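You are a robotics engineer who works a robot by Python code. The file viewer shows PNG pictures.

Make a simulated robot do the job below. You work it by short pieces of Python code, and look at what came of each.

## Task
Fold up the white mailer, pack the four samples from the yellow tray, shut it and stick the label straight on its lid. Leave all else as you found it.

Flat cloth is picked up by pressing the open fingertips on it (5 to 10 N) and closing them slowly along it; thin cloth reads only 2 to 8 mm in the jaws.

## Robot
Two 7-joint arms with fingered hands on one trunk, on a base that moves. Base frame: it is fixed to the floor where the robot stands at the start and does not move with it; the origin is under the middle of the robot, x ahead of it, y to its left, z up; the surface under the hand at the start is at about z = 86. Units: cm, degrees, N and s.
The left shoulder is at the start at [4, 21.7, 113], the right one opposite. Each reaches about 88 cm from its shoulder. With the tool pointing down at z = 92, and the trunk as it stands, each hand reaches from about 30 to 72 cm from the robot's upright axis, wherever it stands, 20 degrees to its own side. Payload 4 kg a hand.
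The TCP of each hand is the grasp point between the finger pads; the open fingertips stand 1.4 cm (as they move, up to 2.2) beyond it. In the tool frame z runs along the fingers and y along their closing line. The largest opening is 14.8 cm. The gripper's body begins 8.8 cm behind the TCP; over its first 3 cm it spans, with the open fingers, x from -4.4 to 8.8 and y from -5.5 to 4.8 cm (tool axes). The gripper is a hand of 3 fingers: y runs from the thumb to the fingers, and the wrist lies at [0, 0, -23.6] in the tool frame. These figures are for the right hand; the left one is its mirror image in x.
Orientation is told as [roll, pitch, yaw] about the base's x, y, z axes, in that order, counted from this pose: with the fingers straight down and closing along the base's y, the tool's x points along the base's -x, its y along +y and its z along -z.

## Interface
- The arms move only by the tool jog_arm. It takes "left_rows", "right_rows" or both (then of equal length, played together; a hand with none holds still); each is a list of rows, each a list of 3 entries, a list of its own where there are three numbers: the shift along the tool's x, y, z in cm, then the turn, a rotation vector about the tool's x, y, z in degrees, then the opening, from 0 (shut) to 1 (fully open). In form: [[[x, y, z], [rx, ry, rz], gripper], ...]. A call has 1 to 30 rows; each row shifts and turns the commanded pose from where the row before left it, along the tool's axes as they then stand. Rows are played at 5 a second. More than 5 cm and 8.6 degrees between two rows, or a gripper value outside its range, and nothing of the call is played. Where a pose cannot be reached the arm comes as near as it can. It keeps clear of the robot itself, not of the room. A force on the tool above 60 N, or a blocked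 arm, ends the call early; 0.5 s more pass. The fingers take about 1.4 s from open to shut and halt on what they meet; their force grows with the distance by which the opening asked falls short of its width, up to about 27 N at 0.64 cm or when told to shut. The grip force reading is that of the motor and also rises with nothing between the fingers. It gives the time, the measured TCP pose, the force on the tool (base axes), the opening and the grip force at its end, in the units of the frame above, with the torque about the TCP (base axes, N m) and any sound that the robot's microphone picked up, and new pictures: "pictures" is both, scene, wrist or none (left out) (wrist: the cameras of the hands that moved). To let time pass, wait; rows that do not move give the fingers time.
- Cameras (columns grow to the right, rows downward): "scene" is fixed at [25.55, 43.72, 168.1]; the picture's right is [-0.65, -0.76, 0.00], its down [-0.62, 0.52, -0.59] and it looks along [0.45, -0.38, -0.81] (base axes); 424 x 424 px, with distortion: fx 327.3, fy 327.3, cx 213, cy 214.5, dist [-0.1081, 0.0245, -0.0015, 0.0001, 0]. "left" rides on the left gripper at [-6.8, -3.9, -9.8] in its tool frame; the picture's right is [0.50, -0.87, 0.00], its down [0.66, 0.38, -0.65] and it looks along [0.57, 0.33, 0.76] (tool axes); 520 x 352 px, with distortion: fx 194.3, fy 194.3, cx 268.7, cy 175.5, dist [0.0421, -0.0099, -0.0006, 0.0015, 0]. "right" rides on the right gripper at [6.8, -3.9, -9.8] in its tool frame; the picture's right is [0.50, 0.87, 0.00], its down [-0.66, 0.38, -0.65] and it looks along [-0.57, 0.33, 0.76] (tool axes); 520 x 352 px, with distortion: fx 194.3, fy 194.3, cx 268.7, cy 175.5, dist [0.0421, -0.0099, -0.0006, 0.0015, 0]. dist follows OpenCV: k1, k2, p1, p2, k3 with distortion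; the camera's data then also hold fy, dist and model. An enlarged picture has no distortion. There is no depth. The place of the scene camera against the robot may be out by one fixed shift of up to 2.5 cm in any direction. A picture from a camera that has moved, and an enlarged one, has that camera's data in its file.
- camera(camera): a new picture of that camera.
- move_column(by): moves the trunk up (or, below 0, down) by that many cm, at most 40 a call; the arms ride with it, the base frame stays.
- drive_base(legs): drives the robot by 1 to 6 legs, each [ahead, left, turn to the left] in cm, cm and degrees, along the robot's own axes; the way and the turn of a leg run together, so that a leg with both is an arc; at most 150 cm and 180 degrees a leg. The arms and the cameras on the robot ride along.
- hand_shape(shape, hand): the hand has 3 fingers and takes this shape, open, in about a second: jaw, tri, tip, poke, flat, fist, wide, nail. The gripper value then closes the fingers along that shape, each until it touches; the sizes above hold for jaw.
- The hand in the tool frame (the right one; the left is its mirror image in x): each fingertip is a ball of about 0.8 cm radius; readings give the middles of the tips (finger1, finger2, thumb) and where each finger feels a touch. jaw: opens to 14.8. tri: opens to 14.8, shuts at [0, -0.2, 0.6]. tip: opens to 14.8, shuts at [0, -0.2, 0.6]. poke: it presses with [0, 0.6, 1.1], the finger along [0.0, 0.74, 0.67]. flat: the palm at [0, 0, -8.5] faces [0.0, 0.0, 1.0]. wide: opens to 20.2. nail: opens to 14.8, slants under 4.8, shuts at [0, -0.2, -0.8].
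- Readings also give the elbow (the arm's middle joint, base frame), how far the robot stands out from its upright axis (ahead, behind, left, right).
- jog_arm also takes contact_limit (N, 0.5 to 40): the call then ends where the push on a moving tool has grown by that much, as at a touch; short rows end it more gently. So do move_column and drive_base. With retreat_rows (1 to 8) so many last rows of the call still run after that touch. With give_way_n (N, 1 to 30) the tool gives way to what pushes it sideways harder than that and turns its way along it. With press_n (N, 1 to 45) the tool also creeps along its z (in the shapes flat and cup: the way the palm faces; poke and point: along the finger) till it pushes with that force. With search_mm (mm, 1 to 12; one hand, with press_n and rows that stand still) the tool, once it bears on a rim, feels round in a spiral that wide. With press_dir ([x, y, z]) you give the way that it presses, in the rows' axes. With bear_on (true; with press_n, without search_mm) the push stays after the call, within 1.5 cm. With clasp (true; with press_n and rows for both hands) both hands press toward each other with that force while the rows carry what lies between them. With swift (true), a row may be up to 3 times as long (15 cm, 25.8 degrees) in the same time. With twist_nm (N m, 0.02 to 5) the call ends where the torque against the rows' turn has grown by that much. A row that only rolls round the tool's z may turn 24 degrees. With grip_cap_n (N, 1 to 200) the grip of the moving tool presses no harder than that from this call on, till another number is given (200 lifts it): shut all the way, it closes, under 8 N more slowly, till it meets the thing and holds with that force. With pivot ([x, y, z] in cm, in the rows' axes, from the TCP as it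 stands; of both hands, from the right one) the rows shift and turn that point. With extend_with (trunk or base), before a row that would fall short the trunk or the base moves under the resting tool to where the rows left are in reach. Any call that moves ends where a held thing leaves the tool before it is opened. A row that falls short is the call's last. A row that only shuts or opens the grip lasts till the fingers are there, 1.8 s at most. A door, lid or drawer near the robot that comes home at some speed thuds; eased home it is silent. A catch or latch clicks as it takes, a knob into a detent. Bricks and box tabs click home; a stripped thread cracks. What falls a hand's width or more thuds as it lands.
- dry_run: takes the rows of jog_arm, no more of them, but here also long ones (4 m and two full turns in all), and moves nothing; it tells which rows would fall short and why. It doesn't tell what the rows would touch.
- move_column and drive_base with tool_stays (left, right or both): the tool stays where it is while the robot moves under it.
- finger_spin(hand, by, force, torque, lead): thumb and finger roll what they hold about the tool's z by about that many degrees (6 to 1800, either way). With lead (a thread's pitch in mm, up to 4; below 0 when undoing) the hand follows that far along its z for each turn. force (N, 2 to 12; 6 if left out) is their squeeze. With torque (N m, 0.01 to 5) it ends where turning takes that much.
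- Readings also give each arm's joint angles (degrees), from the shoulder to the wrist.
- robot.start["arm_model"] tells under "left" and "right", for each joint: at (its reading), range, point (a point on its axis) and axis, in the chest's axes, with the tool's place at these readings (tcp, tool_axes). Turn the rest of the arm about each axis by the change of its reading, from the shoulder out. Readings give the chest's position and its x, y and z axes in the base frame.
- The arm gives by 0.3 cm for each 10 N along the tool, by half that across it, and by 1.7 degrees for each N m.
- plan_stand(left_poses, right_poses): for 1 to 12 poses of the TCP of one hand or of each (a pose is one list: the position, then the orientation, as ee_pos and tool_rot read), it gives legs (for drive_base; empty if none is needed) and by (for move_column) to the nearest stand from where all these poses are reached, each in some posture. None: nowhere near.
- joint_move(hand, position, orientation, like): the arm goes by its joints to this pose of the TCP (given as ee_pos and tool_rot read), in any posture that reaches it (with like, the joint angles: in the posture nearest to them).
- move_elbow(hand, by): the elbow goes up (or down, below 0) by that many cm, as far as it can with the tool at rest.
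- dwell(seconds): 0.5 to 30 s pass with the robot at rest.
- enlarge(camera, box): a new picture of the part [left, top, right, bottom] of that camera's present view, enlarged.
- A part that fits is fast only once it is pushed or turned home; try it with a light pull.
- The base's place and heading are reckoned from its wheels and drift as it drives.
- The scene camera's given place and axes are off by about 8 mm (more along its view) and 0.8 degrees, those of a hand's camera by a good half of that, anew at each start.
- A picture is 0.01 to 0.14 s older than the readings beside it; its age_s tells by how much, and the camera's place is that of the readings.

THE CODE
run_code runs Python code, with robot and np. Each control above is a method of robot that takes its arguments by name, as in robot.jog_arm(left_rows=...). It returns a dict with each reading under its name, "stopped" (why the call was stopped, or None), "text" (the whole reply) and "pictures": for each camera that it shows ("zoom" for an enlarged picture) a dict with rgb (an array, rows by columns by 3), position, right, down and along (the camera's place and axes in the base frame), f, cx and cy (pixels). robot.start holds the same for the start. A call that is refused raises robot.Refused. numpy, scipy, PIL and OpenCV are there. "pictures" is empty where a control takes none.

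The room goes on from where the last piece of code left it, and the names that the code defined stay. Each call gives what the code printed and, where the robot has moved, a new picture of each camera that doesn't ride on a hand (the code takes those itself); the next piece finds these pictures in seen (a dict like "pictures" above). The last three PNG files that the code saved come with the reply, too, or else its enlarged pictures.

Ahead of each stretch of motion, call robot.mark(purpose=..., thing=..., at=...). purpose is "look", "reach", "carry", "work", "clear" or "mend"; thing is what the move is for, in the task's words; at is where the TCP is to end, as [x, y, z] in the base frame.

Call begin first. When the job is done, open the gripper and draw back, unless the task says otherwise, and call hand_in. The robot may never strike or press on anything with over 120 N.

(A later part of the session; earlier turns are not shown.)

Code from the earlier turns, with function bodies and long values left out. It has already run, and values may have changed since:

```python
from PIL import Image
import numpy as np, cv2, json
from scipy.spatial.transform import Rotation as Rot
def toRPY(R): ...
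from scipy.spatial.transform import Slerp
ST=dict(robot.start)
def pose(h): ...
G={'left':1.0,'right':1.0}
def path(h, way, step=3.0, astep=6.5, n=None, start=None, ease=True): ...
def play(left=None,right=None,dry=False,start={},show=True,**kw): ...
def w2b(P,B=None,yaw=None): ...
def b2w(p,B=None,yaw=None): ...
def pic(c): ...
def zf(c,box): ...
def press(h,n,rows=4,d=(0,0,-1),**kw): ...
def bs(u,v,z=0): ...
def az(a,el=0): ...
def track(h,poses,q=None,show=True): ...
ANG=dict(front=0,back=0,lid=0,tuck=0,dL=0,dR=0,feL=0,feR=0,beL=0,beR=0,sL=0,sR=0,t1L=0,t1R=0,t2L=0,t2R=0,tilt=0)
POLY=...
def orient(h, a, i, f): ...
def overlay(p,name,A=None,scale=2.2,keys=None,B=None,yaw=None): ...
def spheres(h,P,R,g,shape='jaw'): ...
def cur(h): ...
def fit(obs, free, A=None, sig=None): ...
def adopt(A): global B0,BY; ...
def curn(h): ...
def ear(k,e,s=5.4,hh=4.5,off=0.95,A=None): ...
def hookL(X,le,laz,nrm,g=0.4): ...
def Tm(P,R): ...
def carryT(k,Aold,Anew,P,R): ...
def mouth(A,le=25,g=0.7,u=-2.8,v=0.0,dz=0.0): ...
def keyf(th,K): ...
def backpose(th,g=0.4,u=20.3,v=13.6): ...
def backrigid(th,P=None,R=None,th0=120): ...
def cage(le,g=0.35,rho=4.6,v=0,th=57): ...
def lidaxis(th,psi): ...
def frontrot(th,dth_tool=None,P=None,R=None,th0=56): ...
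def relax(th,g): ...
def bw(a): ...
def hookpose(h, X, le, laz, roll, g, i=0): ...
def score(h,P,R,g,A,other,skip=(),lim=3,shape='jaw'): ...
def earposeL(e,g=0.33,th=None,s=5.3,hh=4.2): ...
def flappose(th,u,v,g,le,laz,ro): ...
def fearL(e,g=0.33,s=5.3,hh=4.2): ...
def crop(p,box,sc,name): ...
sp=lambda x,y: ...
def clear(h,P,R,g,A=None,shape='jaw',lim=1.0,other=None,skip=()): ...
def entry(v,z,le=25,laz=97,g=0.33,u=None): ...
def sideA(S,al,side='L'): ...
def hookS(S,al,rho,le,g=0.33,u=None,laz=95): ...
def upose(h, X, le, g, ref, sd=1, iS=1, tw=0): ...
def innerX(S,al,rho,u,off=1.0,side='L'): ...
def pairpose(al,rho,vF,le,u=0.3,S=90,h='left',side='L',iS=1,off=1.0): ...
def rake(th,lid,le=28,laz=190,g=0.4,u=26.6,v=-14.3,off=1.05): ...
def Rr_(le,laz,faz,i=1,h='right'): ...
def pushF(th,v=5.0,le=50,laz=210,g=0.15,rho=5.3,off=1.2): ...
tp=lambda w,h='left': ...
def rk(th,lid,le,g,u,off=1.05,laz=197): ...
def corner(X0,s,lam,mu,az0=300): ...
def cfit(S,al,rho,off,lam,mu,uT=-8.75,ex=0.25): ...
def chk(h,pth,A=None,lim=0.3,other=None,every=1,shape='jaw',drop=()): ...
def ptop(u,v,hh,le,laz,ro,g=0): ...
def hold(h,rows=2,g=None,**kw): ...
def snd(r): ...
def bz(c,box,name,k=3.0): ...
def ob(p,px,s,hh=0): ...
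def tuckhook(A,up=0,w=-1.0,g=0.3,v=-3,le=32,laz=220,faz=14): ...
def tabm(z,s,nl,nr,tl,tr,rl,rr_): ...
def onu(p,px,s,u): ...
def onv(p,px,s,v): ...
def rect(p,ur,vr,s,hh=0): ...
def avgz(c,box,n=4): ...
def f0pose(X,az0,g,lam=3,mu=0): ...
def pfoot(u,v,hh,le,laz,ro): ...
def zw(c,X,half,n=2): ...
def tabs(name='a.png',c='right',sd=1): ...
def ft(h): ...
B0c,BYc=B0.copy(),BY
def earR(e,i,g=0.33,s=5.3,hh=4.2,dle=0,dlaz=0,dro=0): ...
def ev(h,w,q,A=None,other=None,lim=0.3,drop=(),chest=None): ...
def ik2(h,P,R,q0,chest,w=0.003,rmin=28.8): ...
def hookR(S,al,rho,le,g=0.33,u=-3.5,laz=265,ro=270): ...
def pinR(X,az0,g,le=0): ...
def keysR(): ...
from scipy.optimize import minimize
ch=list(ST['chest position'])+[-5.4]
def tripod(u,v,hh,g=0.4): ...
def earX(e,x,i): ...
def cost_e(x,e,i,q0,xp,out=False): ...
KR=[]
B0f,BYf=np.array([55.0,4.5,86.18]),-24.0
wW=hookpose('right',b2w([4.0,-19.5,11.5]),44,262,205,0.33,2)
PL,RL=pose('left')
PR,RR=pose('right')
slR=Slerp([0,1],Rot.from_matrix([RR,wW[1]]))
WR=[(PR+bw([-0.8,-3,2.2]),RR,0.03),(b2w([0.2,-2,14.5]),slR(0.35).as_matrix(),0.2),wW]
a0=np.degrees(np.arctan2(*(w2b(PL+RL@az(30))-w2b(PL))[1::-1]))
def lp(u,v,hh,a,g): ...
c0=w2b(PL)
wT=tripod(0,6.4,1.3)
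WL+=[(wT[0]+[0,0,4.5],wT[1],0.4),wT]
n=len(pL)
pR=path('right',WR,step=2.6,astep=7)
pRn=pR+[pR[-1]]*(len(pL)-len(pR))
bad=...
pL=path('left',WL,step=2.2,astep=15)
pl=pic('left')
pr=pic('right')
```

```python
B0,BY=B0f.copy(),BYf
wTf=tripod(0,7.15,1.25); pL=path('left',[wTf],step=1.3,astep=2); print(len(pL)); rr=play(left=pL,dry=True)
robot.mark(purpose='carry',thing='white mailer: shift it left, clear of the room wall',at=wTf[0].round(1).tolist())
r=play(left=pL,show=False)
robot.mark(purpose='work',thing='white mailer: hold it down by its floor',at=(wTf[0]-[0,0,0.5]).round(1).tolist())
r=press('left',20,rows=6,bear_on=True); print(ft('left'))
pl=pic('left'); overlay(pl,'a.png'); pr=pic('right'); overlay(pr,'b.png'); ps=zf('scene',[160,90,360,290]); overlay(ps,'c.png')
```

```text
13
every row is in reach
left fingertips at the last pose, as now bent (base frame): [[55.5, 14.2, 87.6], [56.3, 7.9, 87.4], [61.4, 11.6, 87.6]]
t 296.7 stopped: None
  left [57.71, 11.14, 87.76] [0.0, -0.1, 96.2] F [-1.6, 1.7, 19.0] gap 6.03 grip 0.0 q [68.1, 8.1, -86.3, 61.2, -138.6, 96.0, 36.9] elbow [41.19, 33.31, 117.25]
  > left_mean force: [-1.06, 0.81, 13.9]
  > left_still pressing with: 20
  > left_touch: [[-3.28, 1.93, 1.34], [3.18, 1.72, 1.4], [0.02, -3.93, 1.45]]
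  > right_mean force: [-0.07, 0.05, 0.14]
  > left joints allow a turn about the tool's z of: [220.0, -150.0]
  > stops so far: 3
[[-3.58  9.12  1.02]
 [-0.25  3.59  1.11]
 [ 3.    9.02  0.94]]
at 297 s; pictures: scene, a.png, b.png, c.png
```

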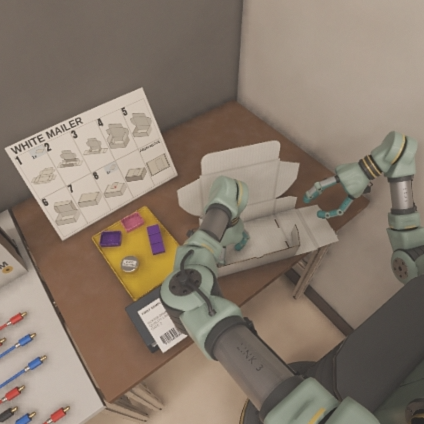

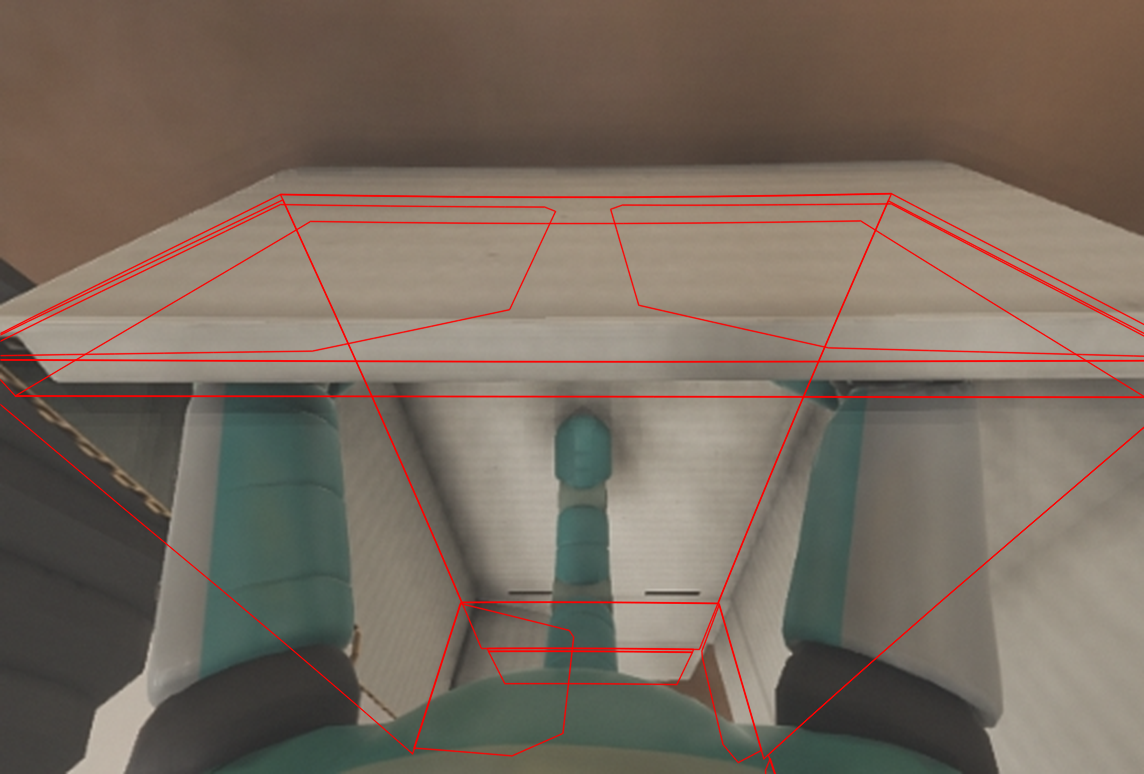

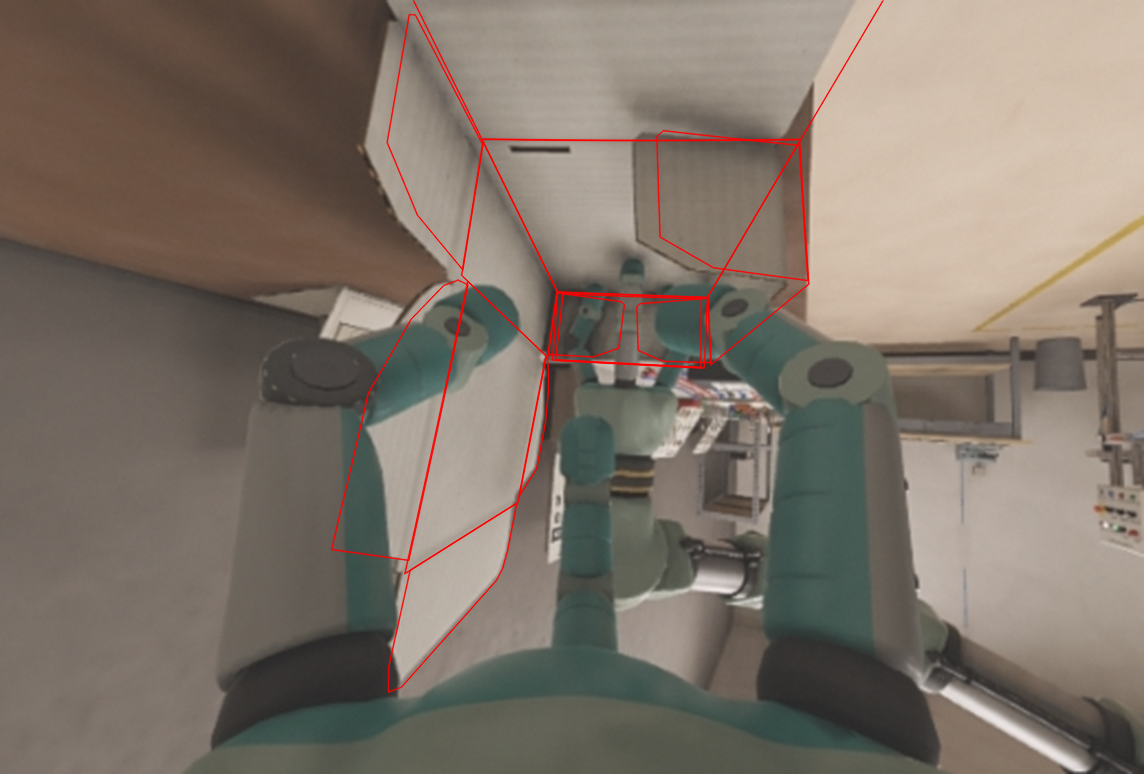

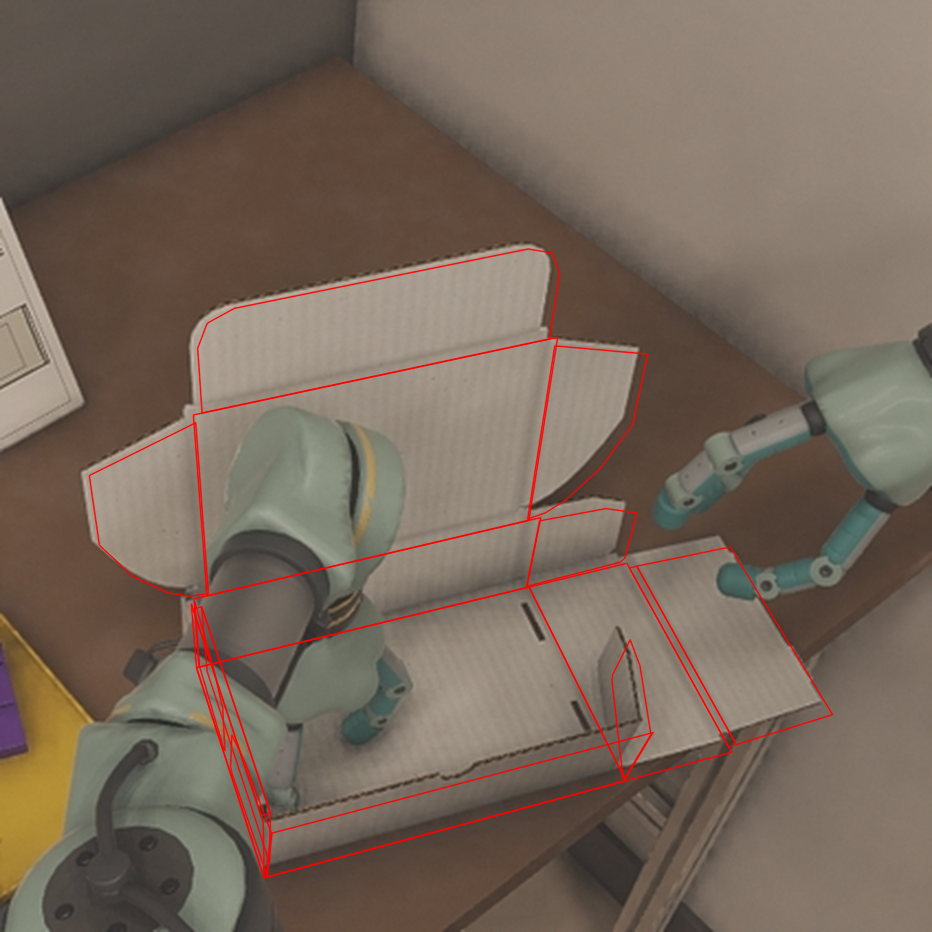

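```python
obs=[(pr,2.2,'base',(4.06,-11.2),(540,150)),(pr,2.2,'beR',(13.03,-18.82),(368,143)),(pr,2.2,'beR',(8.42,-18.82),(393,22)),(pr,2.2,'feR',(-13.03,-18.82),(637,240)),(pr,2.2,'feR',(-8.42,-18.82),(641,133)),(pr,2.2,'front',(-14.8,-11.67),(783,283)),
(pl,2.2,'base',(4.06,-11.2),(672,593)),(pl,2.2,'base',(-5.66,-11.2),(509,593)),(pl,2.2,'base',(-7.8,11.95),(277,170)),(pl,2.2,'base',(7.8,11.95),(950,162)),
(ps,2.2,'iR',(-7.1,-26.65),(821,701)),(ps,2.2,'iR',(7.1,-26.65),(720,537)),(ps,2.2,'dR',(27.02,-16.95),(638,348)),(ps,2.2,'dL',(27.02,16.95),(82,472))]
A=fit(obs,['dx','dy','dyaw','back','lid','front','feR']); adopt(A); overlay(pr,'a.png')
OT=curn('left'); KRa=np.array(KR)
def earK(e,**k):
    x=np.array(keyf(e,KRa)); return earX(e,x,2)
x0=np.array(KRa[0][1:]); 
wa=hookpose('right',b2w([7.0,-20.6,7.0]),47,263,202,0.33,2); wb=hookpose('right',b2w([9.9,-20.3,4.8]),48,263,201,0.33,2)
ES=[-14,0,15,30,45,60,75,90,105,120,135,147,157]
p1=path('right',[wa,wb,earK(-14)],step=2.0); chk('right',p1,lim=0.4,other=OT)
p2=path('right',[earK(e) for e in ES[1:]],step=1.2,astep=5,start=earK(-14)); print(len(p1),len(p2))
for e in ES: 
    c=clear('right',*earK(e),A=dict(beR=max(e,0)),lim=0.3,other=OT); print(e,tp(earK(e),'right'),c)
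rr=play(right=p1+p2,dry=True)
```

```text
{'dx': (0.83, 0.0), 'dy': (-0.0, 0.0), 'dyaw': (0.38, 0.1), 'back': (86.63, 1.4), 'lid': (-1.55, 2.3), 'front': (85.99, 0.6), 'feR': (71.24, 1.1)} max err 0.32
B0 [55.83  4.5  86.18] yaw -23.6
8 {'tip1-beR': 0.4}
10 24
-14 [[4.6, -16.5, 3.3], [7.0, -13.2, 7.3], [10.3, -16.5, 4.0]] {}
0 [[3.3, -16.9, 3.4], [5.7, -13.6, 7.4], [9.0, -16.9, 4.1]] {'tip2-beR': -0.1}
15 [[1.9, -17.0, 3.5], [4.3, -13.7, 7.4], [7.5, -17.0, 4.2]] {'tip2-beR': -0.1}
30 [[0.5, -16.7, 3.6], [2.9, -13.4, 7.5], [6.1, -16.7, 4.2]] {'tip2-beR': -0.1}
45 [[-0.8, -16.0, 3.6], [1.6, -12.7, 7.6], [4.8, -16.1, 4.3]] {'tip2-beR': -0.1}
60 [[-2.1, -15.5, 3.6], [0.0, -11.9, 7.7], [3.7, -15.1, 4.4]] {'tip2-beR': -0.1}
75 [[-3.1, -14.8, 3.5], [-1.2, -10.9, 7.8], [2.9, -13.9, 4.5]] {'tip2-beR': -0.1}
90 [[-3.2, -11.9, 4.5], [0.0, -8.6, 7.8], [2.5, -12.5, 4.5]] {'f0-feR': -0.6, 'tip2-beR': -0.1}
105 [[-2.4, -9.1, 5.1], [1.8, -6.8, 7.5], [2.5, -11.0, 4.4]] {'tip2-beR': -0.1}
120 [[-2.1, -7.7, 5.1], [2.1, -5.4, 7.5], [2.8, -9.6, 4.4]] {'tip2-beR': -0.1}
135 [[-1.4, -6.3, 5.1], [2.8, -4.1, 7.5], [3.4, -8.4, 4.3]] {'tip2-beR': -0.1}
147 [[-0.6, -5.1, 5.2], [3.8, -3.1, 7.5], [4.2, -7.5, 4.3]] {'f2-beR': 0.3, 'tip2-beR': -0.1}
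157 [[0.1, -4.3, 5.2], [4.7, -2.4, 7.5], [4.9, -6.8, 4.3]] {'f2-beR': 0.1, 'tip2-beR': -0.1}
every row is in reach
right fingertips at the last pose, as now bent (base frame): [[54.3, 0.4, 91.4], [59.4, 0.2, 93.8], [57.8, -3.9, 90.5]]
at 297 s; pictures: scene, a.png
```

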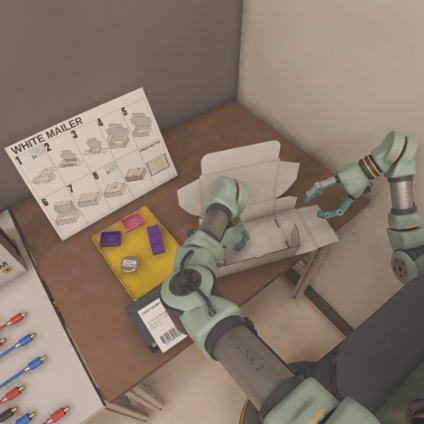

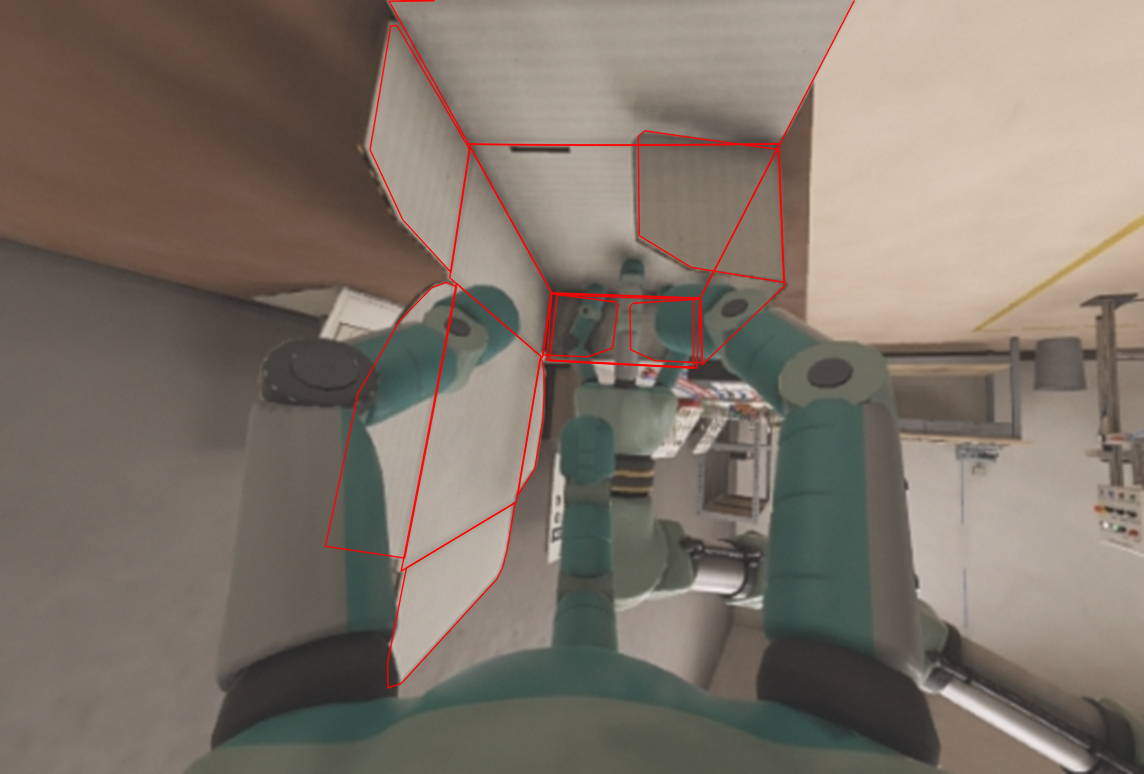

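```python
K2=np.array([[-14,48,263,202,0.33,4.2,5.5],[10,48,263,205,0.33,4.3,5.5],[35,47,262,222,0.32,4.5,5.5],[60,45,260,240,0.31,4.7,5.5],[80,43,259,250,0.31,4.75,5.5],[100,41,258,250,0.31,4.7,5.5],[125,39,257,240,0.31,4.4,5.5],[157,38,255,228,0.32,4.15,5.5]])
KRa=K2; q=np.array([31,0,31,82,162,138,-22.])
for e in range(-10,160,12):
    w=earK(e); c=clear('right',*w,A=dict(beR=max(e,0)),lim=0.45,other=OT); q,er=ik2('right',w[0],w[1],q,ch); print(e,tp(w,'right'),{k:v for k,v in c.items() if k!='tip2-beR'},q.round(0),round(er,1))
```

```text
-10 [[4.3, -16.5, 3.5], [6.9, -13.3, 7.4], [9.9, -16.7, 4.1]] {} [ 32.  -1.  31.  81. 161. 137. -20.] 0.0
2 [[3.2, -16.7, 3.7], [5.9, -13.5, 7.5], [8.8, -17.0, 4.2]] {'f2-beR': 0.4} [ 31.  -1.  31.  84. 161. 139. -19.] 0.0
14 [[2.1, -16.5, 4.1], [5.1, -13.5, 7.8], [7.6, -17.0, 4.3]] {} [ 29.  -2.  31.  87. 159. 142. -16.] 0.0
26 [[1.1, -15.7, 4.9], [4.7, -13.1, 8.2], [6.5, -16.8, 4.5]] {} [ 29.  -3.  31.  90. 155. 145.  -9.] 0.0
38 [[0.3, -14.7, 5.6], [4.5, -12.6, 8.5], [5.4, -16.4, 4.6]] {} [ 28.  -5.  31.  93. 151. 148.  -2.] 0.0
50 [[-0.2, -13.5, 6.3], [4.4, -11.9, 8.6], [4.5, -15.7, 4.8]] {'f0-feR': 0.4} [ 28.  -8.  31.  96. 146. 150.   5.] 0.0
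62 [[-0.5, -12.2, 6.8], [4.4, -11.2, 8.7], [3.7, -14.9, 4.9]] {} [ 28. -10.  31.  97. 143. 150.  14.] 0.0
74 [[-0.7, -10.9, 7.2], [4.4, -10.3, 8.6], [3.0, -13.9, 5.0]] {} [ 26.  -7.  25.  99. 151. 144.  31.] 0.0
86 [[-0.9, -9.6, 7.3], [4.3, -9.2, 8.6], [2.6, -12.9, 5.0]] {} [ 25.  -6.  20.  99. 155. 140.  41.] 0.0
98 [[-1.0, -8.3, 7.2], [4.2, -8.0, 8.4], [2.5, -11.7, 5.0]] {} [ 25.  -5.  16.  99. 157. 137.  47.] 0.0
110 [[-1.2, -7.3, 6.9], [4.0, -6.7, 8.3], [2.5, -10.6, 4.8]] {} [ 25.  -5.  13.  99. 159. 133.  49.] 0.0
122 [[-1.1, -6.3, 6.4], [3.9, -5.4, 8.1], [2.8, -9.4, 4.7]] {} [ 25.  -5.  10.  98. 160. 131.  48.] 0.0
134 [[-0.9, -5.5, 6.1], [4.0, -4.3, 7.9], [3.4, -8.4, 4.5]] {} [ 25.  -5.   9.  97. 161. 128.  46.] 0.0
146 [[-0.4, -4.7, 5.7], [4.4, -3.2, 7.8], [4.1, -7.5, 4.4]] {'f2-beR': 0.4} [ 26.  -6.   8.  95. 161. 126.  44.] 0.0
158 [[0.3, -4.2, 5.3], [5.0, -2.4, 7.6], [5.0, -6.8, 4.3]] {'f2-beR': 0.1} [ 27.  -6.   7.  93. 162. 123.  42.] 0.0
at 297 s; pictures: none, as the robot has not moved
```

```python
wb=hookpose('right',b2w([10.0,-20.6,4.8]),48,263,201,0.33,2)
p1=path('right',[wa,wb,earK(-14)],step=2.0); chk('right',p1,lim=0.3,other=OT)
p2=path('right',[earK(e) for e in ES[1:]],step=1.1,astep=5,start=earK(-14)); print(len(p1),len(p2))
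rr=play(right=p1+p2,dry=True)
if 'every row' in rr['text']:
    robot.mark(purpose='reach',thing='white mailer: right back ear',at=earK(-14)[0].round(1).tolist())
    r=play(right=p1)
    if not r['stopped']:
        robot.mark(purpose='work',thing='white mailer: fold the right back ear in',at=earK(157)[0].round(1).tolist())
        r=play(right=p2,start={'right':earK(-14)[:2]},contact_limit=12)
    pl=pic('left'); overlay(pl,'a.png',A=dict(beR=157)); pr=pic('right'); overlay(pr,'b.png',A=dict(beR=157)); ps=zf('scene',[160,90,360,290]); overlay(ps,'c.png',A=dict(beR=157))
```

```text
8 {'tip1-beR': 0.3}
10 23
every row is in reach
right fingertips at the last pose, as now bent (base frame): [[54.4, 0.4, 91.5], [59.5, 0.1, 93.8], [57.7, -3.9, 90.5]]
t 300.0 stopped: None
  right [56.28, -13.09, 91.52] [22.4, -43.6, 28.1] F [-0.1, -0.2, 0.3] gap 4.81 grip 0.0 q [36.0, -4.8, 39.1, 79.8, 148.8, 142.2, -30.9] elbow [26.42, -9.66, 102.54]
  > left_still pressing with: 20
  > left_touch: [[-3.31, 1.67, 1.49], [3.16, 1.69, 1.58], [0.05, -4.06, 1.48]]
  > right joints allow a turn about the tool's z of: [240.0, -150.0]
  > stops so far: 3
t 307.4 stopped: None
  right [57.1, -1.5, 92.36] [29.9, -24.3, -3.2] F [-0.5, 0.1, 0.5] gap 4.65 grip 0.1 q [29.2, -14.2, 17.4, 93.3, 148.1, 129.5, 27.8] elbow [23.53, -2.65, 101.07]
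  > left_still pressing with: 20
  > left_touch: [[-3.46, 1.7, 1.48], [3.42, 1.91, 1.48], [-0.09, -4.14, 1.56]]
  > right_touch: [-, -, [-0.5, -3.49, 1.52]]
  > right joints allow a turn about the tool's z of: [0.0, -210.0]
  > stops so far: 3
at 307 s; pictures: scene, a.png, b.png, c.png
```

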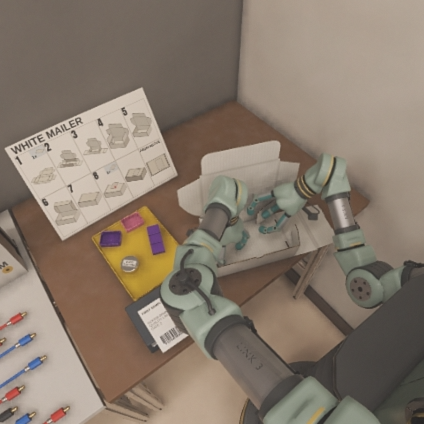

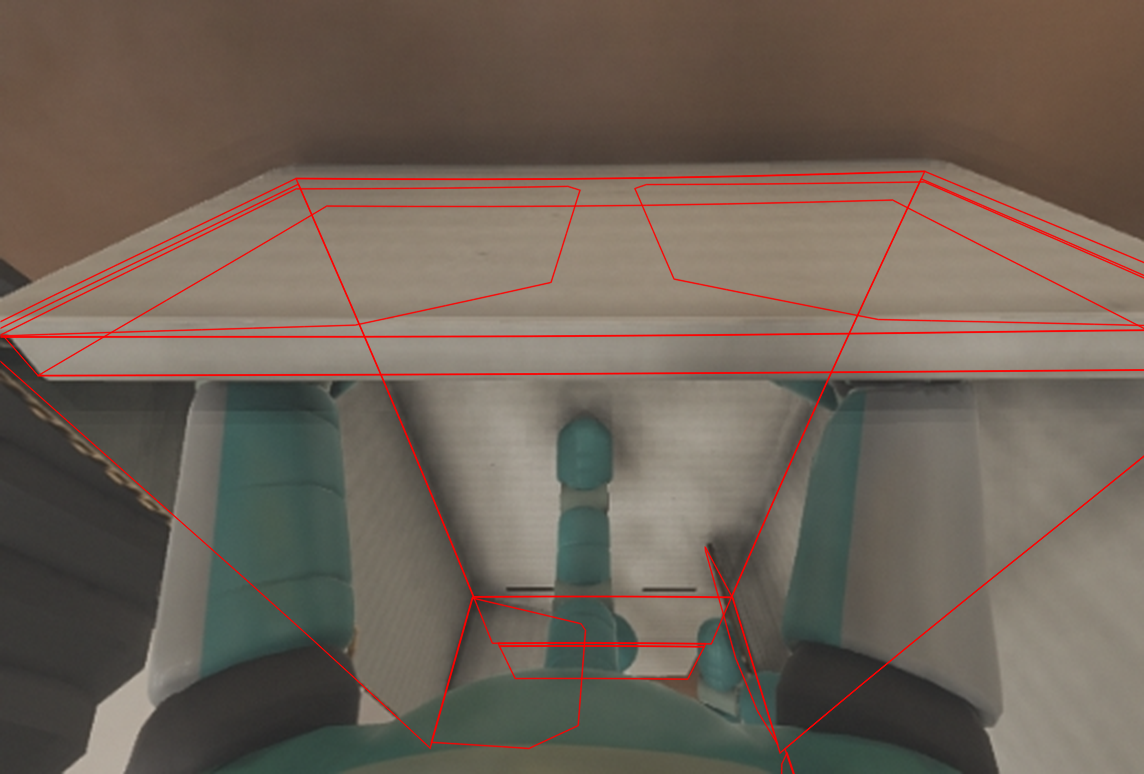

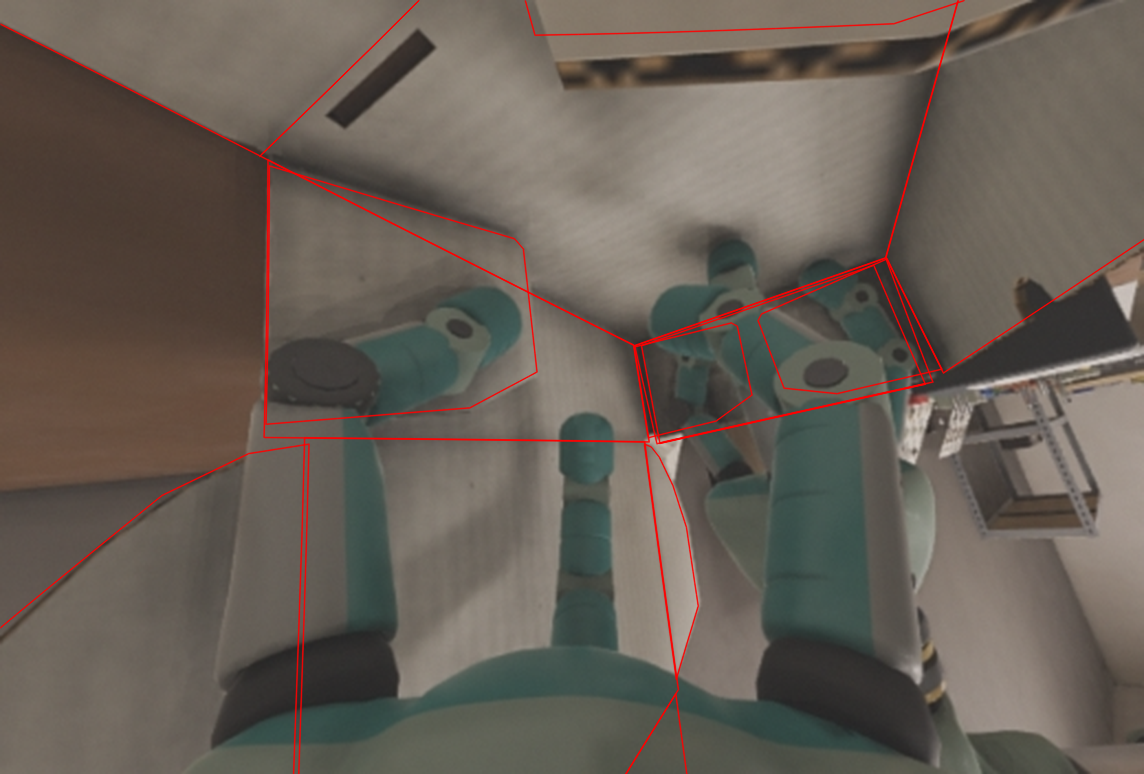

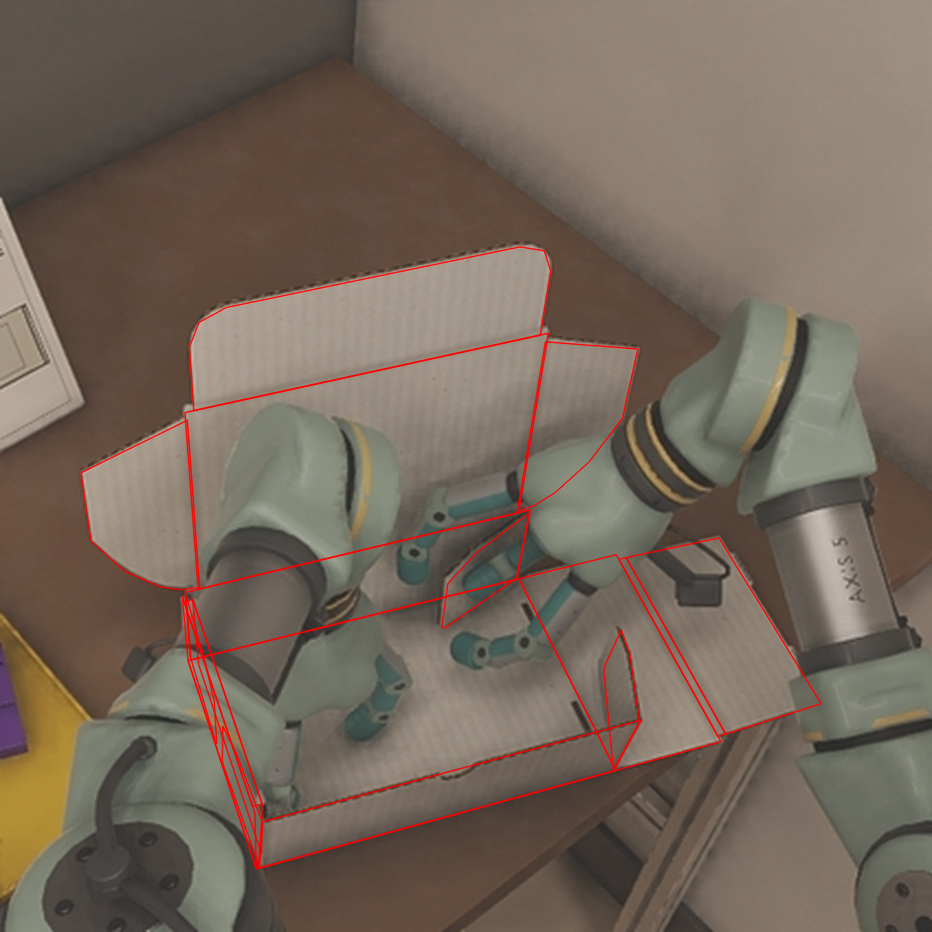

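```python
ANG.update(beR=86)
def fearX(e,x,i):
    le,laz,ro,g,hh,s=x; return hookpose('right',ear('feR',e,s,hh,1.0),le,laz,ro,g,i)
def cost_f(x,e,i,q0,xp,out=False):
    w=fearX(e,x,i); c=clear('right',*w,A=dict(feR=max(e,71)),lim=0.6,other=OT)
    pen=sum((0.6-v)**2 for k,v in c.items() if k not in('tip%d-feR'%i,) and not(k=='f%d-feR'%i and v>0.1))
    q,er=ik2('right',w[0],w[1],q0,ch,rmin=28); wy=(w[0]-23.6*w[1][:,2])[1]
    b=max(x[4]-5.0,0)**2+max(3.5-x[4],0)**2+max(x[5]-6.0,0)**2+max(4.8-x[5],0)**2+100*max(0.1-x[3],0)**2+100*max(x[3]-0.55,0)**2
    J=pen*3+er**2+b*3+max(-31-wy,0)**2+0.3*np.sum(((x-xp)/[30,40,40,0.4,2,2])**2)
    return (J,q,er,c) if out else J
KFs={}
for i,x,q in((2,np.array([40,265,270,0.3,4.7,5.4]),np.array([25,-5,20,99,155,140,60.])),(0,np.array([40,265,280,0.3,4.7,5.4]),np.array([25,-5,20,99,155,140,-50.]))):
  K=[]
  for e in(60,85,110,135,160):
    xp=x.copy(); sc=np.array([8,10,12,0.08,0.4,0.3])
    s=minimize(lambda y:cost_f(xp+y*sc,e,i,q,xp),np.zeros(6),method='Nelder-Mead',options=dict(maxfev=100,initial_simplex=np.vstack([np.zeros(6),np.eye(6)*[-1,1,1,1,1,1]])))
    x=xp+s.x*sc; J,q,er,c=cost_f(x,e,i,q,xp,True); K.append([e,*x]); print(i,e,x.round(2),round(J,2),q.round(0),round(er,2),c)
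  KFs[i]=np.array(K)
```

```text
2 60 [ 39.9  264.88 269.94   0.3    4.71   5.42] 0.0 [ 18.   0.  13. 109. 157. 150.  59.] 0.0 {'tip0-feR': 0.6}
2 85 [ 39.9  264.88 269.94   0.3    4.71   5.42] 0.0 [ 21.  -2.  12. 106. 156. 147.  60.] 0.0 {'tip2-feR': -0.1}
2 110 [ 39.9  264.88 269.94   0.3    4.71   5.42] 0.0 [ 21.  -4.  10. 105. 157. 143.  65.] 0.0 {'tip2-feR': -0.1}
2 135 [ 39.32 265.42 269.84   0.3    4.7    5.42] 0.0 [ 21.  -3.   4. 105. 162. 138.  73.] 0.0 {'tip2-feR': -0.1}
2 160 [ 38.38 269.14 274.07   0.34   4.91   5.41] 0.01 [ 21.  -3.   0. 105. 162. 139.  78.] 0.01 {'tip0-front': 0.6, 'f2-feR': 0.2, 'tip2-feR': -0.1}
0 60 [ 40.  265.  280.    0.3   4.7   5.4] 0.0 [ 19.   0.  14. 108. 158. 149. -51.] 0.0 {}
0 85 [ 40.  265.  280.    0.3   4.7   5.4] 0.0 [ 21.  -2.  13. 105. 156. 147. -50.] 0.0 {'tip0-feR': -0.1}
0 110 [ 40.  265.  280.    0.3   4.7   5.4] 0.0 [ 22.  -4.  11. 104. 155. 144. -48.] 0.0 {'tip0-feR': -0.1}
0 135 [ 39.79 265.04 280.15   0.3    4.7    5.4 ] 0.0 [ 21.  -3.   5. 104. 162. 138. -38.] 0.0 {'f0-feR': 0.5, 'tip0-feR': -0.1}
0 160 [ 38.64 269.26 281.2    0.34   4.73   5.51] 0.01 [ 22.  -3.   1. 104. 162. 139. -36.] 0.01 {'f0-feR': 0.2, 'tip0-feR': -0.1}
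at 307 s; pictures: none, as the robot has not moved
```

```python
import inspect
r=robot.camera(camera='scene'); Image.fromarray(r['pictures']['scene']['rgb']).resize((848,848),Image.LANCZOS).save('s.png')
r=robot.camera(camera='right'); Image.fromarray(r['pictures']['right']['rgb']).resize((1040,704),Image.LANCZOS).save('r.png')
r=robot.enlarge(camera='scene',box=[160,90,360,290]); overlay(r['pictures']['zoom'],'o.png',A={'beR':157})
print(ST.keys()); print(G)
```

```text
dict_keys(['stopped', 'text', 't', 'left_ee_pos', 'left_tool_rot', 'left_ft_force', 'left_torque', 'left_finger_gap', 'left_grasp_force', 'left_shape', 'left_fingertips', 'left_joint angles', 'left_elbow', 'right_ee_pos', 'right_tool_rot', 'right_ft_force', 'right_torque', 'right_finger_gap', 'right_grasp_force', 'right_shape', 'right_fingertips', 'right_joint angles', 'right_elbow', 'trunk travel left (down, up)', 'robot x, y, heading', 'stands out', 'chest position', 'chest axes', 'pictures', 'arm_model', "right joints allow a turn about the tool's z of", 'right_touch', 'left_mean force', 'right_mean force', 'right_still pressing with', "left joints allow a turn about the tool's z of", 'left hand out of reach, approached as far as the arm can', 'stops so far', 'stopped in row 1 (right hand)', 'left_touch', 'stopped in row 2 (right hand)', 'left_still pressing with', 'stopped in row 9 (left hand)', 'right hand out of reach, approached as far as the arm can', 'stopped in row 17 (right hand)', 'stopped in row 5 (right hand)', 'stopped in row 5 (left hand)', 'heard'])
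{'left': 0.4, 'right': 0.32}
at 307 s; pictures: s.png, r.png, o.png
```

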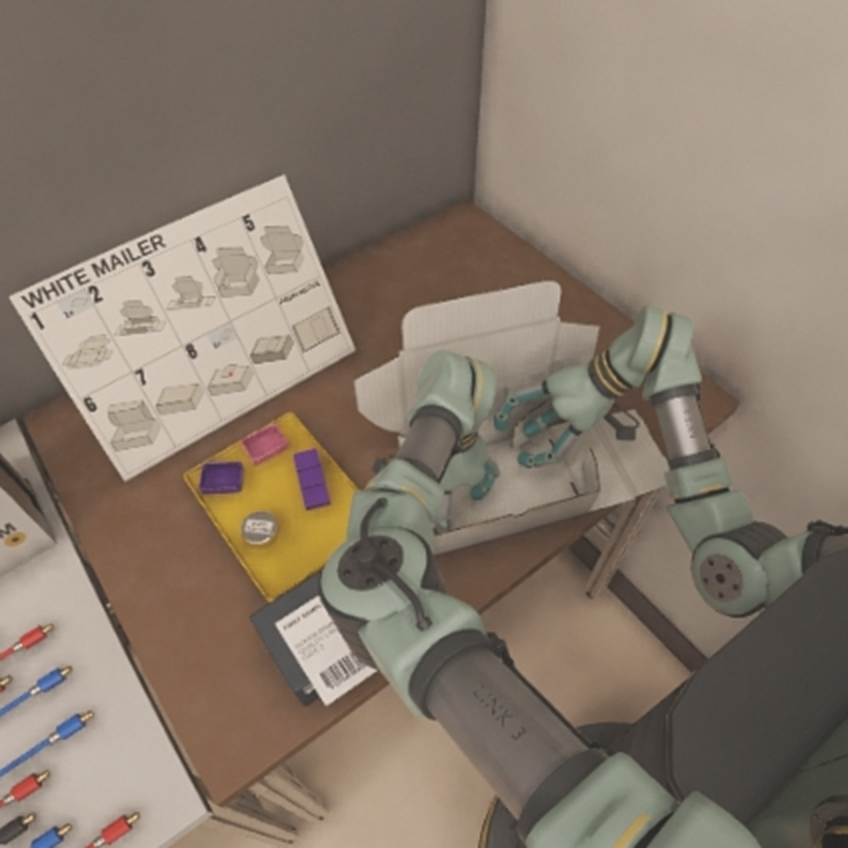

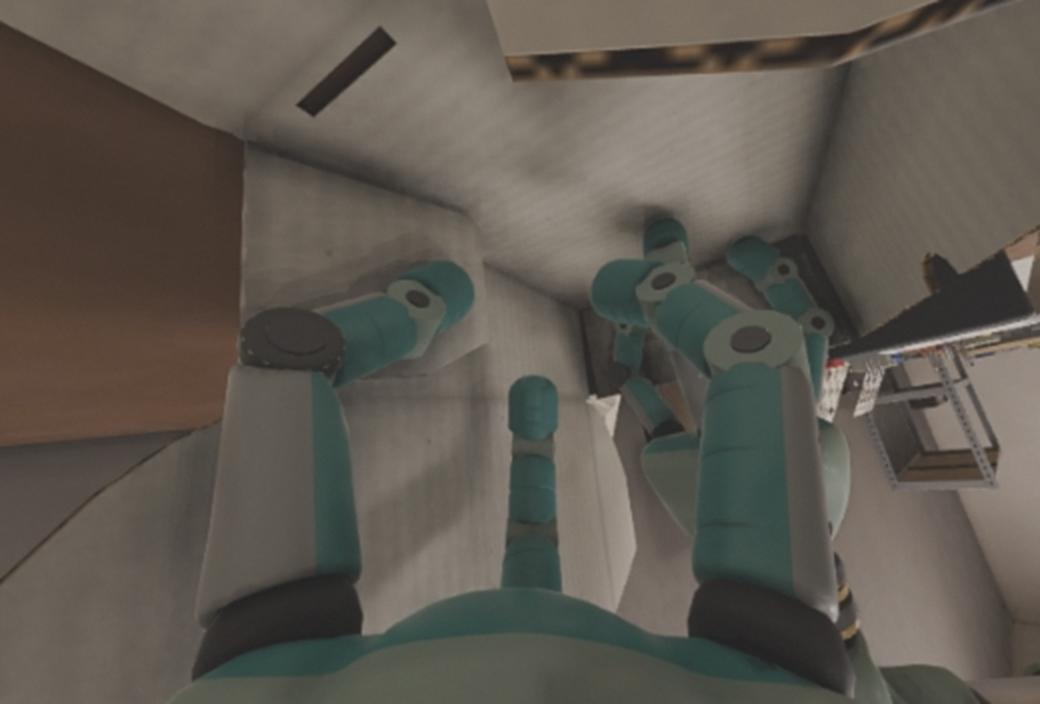

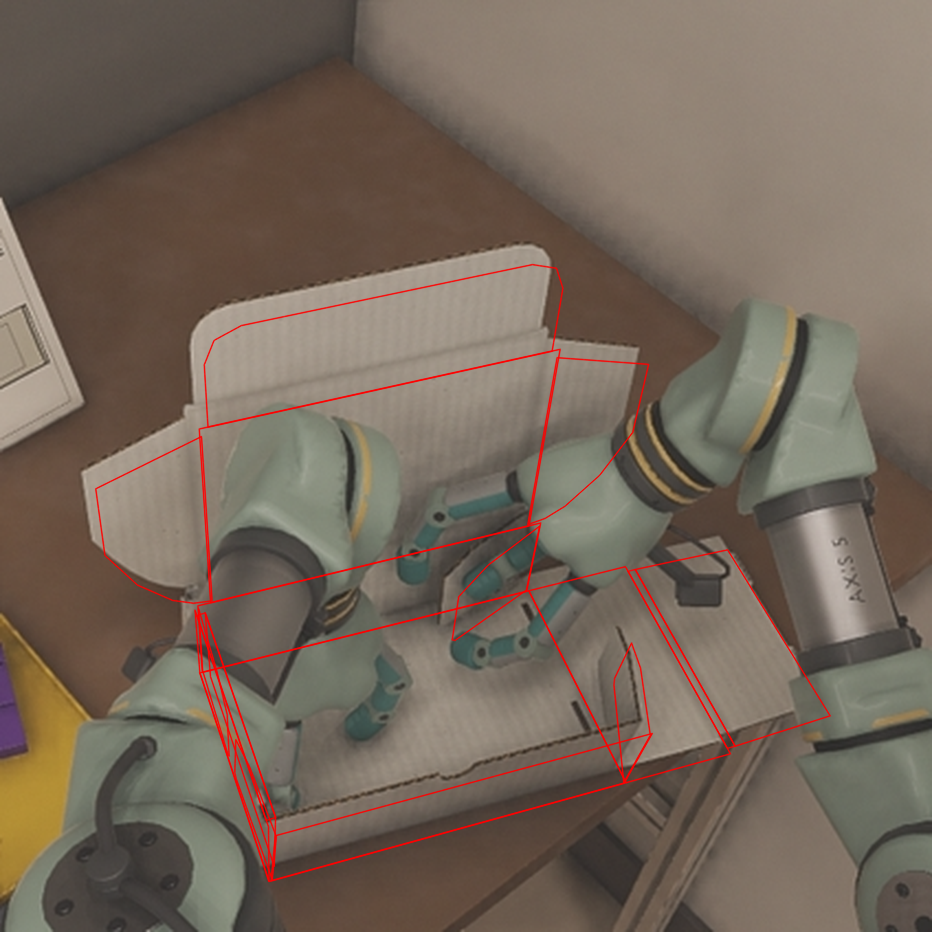

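```python
z=zf('scene',[160,90,360,290]); overlay(z,'o.png',A={'beR':157})
print(POLY.keys()); print(POLY['feR'],POLY['beR'],POLY['sR'],POLY['iR'])
def fearK(e,i=2): return fearX(e,np.array(keyf(e,KFs[i])),i)
q=np.array(ST['right_joint angles'],float)
for e in (157,125,100,80,60,50): 
    w=earK(e); print(e,tp(w,'right')); q=ev('right',w,q,A={'beR':max(e,86)},other=OT)
for i in (2,0):
  for e in (50,60,110,160):
    w=fearK(e,i); print(i,e,tp(w,'right'),toRPY(w[1])); q=ev('right',w,q,A={'feR':max(e,71)},other=OT)
```

```text
dict_keys(['base', 'back', 'front', 'lid', 'tuck', 'feL', 'beL', 'dL', 'sL', 'tL', 'iL', 'feR', 'beR', 'dR', 'sR', 'tR', 'iR'])
[[ -7.95 -11.6 ]
 [ -8.1  -18.5 ]
 [ -8.42 -18.82]
 [-13.03 -18.82]
 [-14.26 -16.35]
 [-14.6  -11.6 ]] [[  7.95 -11.6 ]
 [  8.1  -18.5 ]
 [  8.42 -18.82]
 [ 13.03 -18.82]
 [ 14.26 -16.35]
 [ 14.6  -11.6 ]] [[ -7.8 -11.8]
 [  7.8 -11.8]
 [  7.8 -19.1]
 [ -7.8 -19.1]] [[ -7.38 -19.65]
 [  7.38 -19.65]
 [  7.1  -26.65]
 [ -7.1  -26.65]]
157 [[0.2, -4.2, 5.3], [4.9, -2.5, 7.6], [4.9, -6.9, 4.3]]
    [56.9 -1.3 92.4] [ 29. -14.  18.  92. 148. 129.  28.] 0.0 elb [ 24.  -2. 101.] wr [ 48. -13. 111.] {'f2-beR': 0.1, 'tip2-beR': -0.1}
125 [[-1.1, -6.1, 6.3], [3.9, -5.1, 8.0], [3.0, -9.2, 4.6]]
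    [54.6 -2.8 93. ] [ 28. -13.  19.  97. 146. 137.  33.] 0.0 elb [ 23.  -3. 100.] wr [ 46. -15. 111.] {'tip2-beR': -0.1}
100 [[-1.0, -8.1, 7.2], [4.2, -7.8, 8.4], [2.5, -11.5, 5.0]]
    [53.7 -5.  93.5] [ 27. -11.  22.  99. 146. 142.  37.] 0.0 elb [ 23.  -5. 100.] wr [ 45. -18. 111.] {'tip2-beR': -0.1}
80 [[-0.7, -10.2, 7.3], [4.5, -9.8, 8.6], [2.8, -13.4, 5.0]]
    [53.1 -6.9 93.6] [ 27.  -8.  24.  98. 150. 144.  34.] 0.0 elb [ 22.  -6. 100.] wr [ 44. -20. 111.] {}
60 [[-0.5, -12.4, 6.8], [4.4, -11.3, 8.7], [3.8, -15.1, 4.9]]
    [52.8 -8.7 93.4] [ 26.  -5.  25.  97. 156. 142.  25.] 0.0 elb [22. -9. 99.] wr [ 44. -23. 110.] {}
50 [[-0.2, -13.5, 6.3], [4.4, -11.9, 8.6], [4.5, -15.7, 4.8]]
    [52.7 -9.6 93.2] [ 26.  -3.  24.  95. 160. 141.  18.] 0.0 elb [ 22. -10.  99.] wr [ 44. -24. 110.] {}
2 50 [[-6.9, -12.0, 7.8], [-1.7, -12.4, 7.8], [-4.6, -15.7, 4.9]] [ 39.9   -0.04 -28.69]
    [46.3 -6.3 93.5] [ 19.  -3.  18. 110. 144. 160.  46.] 0.0 elb [18. -9. 97.] wr [ 39. -20. 112.] {'tip0-feR': 0.3}
2 60 [[-6.2, -11.3, 7.9], [-1.0, -11.8, 7.9], [-3.9, -15.0, 4.9]] [ 39.9   -0.04 -28.69]
    [47.2 -6.  93.5] [ 20.  -4.  18. 109. 144. 159.  46.] 0.0 elb [18. -8. 98.] wr [ 40. -19. 112.] {}
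2 110 [[-5.0, -6.9, 7.9], [0.3, -7.3, 8.0], [-2.7, -10.6, 5.0]] [ 39.9   -0.04 -28.69]
    [50.1 -2.4 93.6] [ 24. -11.  18. 104. 141. 153.  48.] 0.0 elb [21. -5. 99.] wr [ 43. -16. 112.] {'tip2-feR': -0.1}
2 160 [[-7.7, -2.7, 8.2], [-2.0, -3.1, 8.0], [-5.3, -6.8, 5.0]] [ 38.31   2.52 -27.66]
    [49.4  2.3 93.7] [ 23. -14.  12. 105. 137. 154.  52.] 0.0 elb [20. -2. 99.] wr [ 43. -11. 112.] {'f2-feR': 0.2, 'tip2-feR': -0.1}
0 50 [[-4.6, -15.7, 4.9], [-6.1, -11.8, 8.0], [-1.0, -12.9, 7.5]] [-16.01 -37.16  86.79]
    [46.7 -6.6 93.4] [ 18.   3.  11. 109. 164. 145. -45.] 0.01 elb [ 17. -13.  97.] wr [ 39. -20. 112.] {}
0 60 [[-3.9, -15.0, 4.9], [-5.4, -11.1, 8.1], [-0.3, -12.3, 7.5]] [-16.01 -37.16  86.79]
    [47.6 -6.3 93.5] [ 19.   3.  11. 107. 164. 145. -45.] 0.0 elb [ 17. -12.  97.] wr [ 40. -20. 112.] {}
0 110 [[-2.7, -10.6, 5.0], [-4.1, -6.7, 8.2], [0.9, -7.8, 7.6]] [-16.01 -37.16  86.79]
    [50.5 -2.7 93.6] [ 22.  -2.   9. 103. 160. 141. -43.] 0.0 elb [20. -9. 98.] wr [ 43. -16. 112.] {'tip0-feR': -0.1}
0 160 [[-5.2, -6.7, 4.9], [-7.0, -2.4, 8.3], [-1.4, -3.4, 7.6]] [-14.45 -36.24  89.19]
    [49.8  2.2 93.5] [ 22.  -6.   3. 104. 157. 141. -41.] 0.0 elb [20. -7. 98.] wr [ 44. -11. 112.] {'f0-feR': 0.2, 'tip0-feR': -0.1}
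at 307 s; pictures: o.png
```

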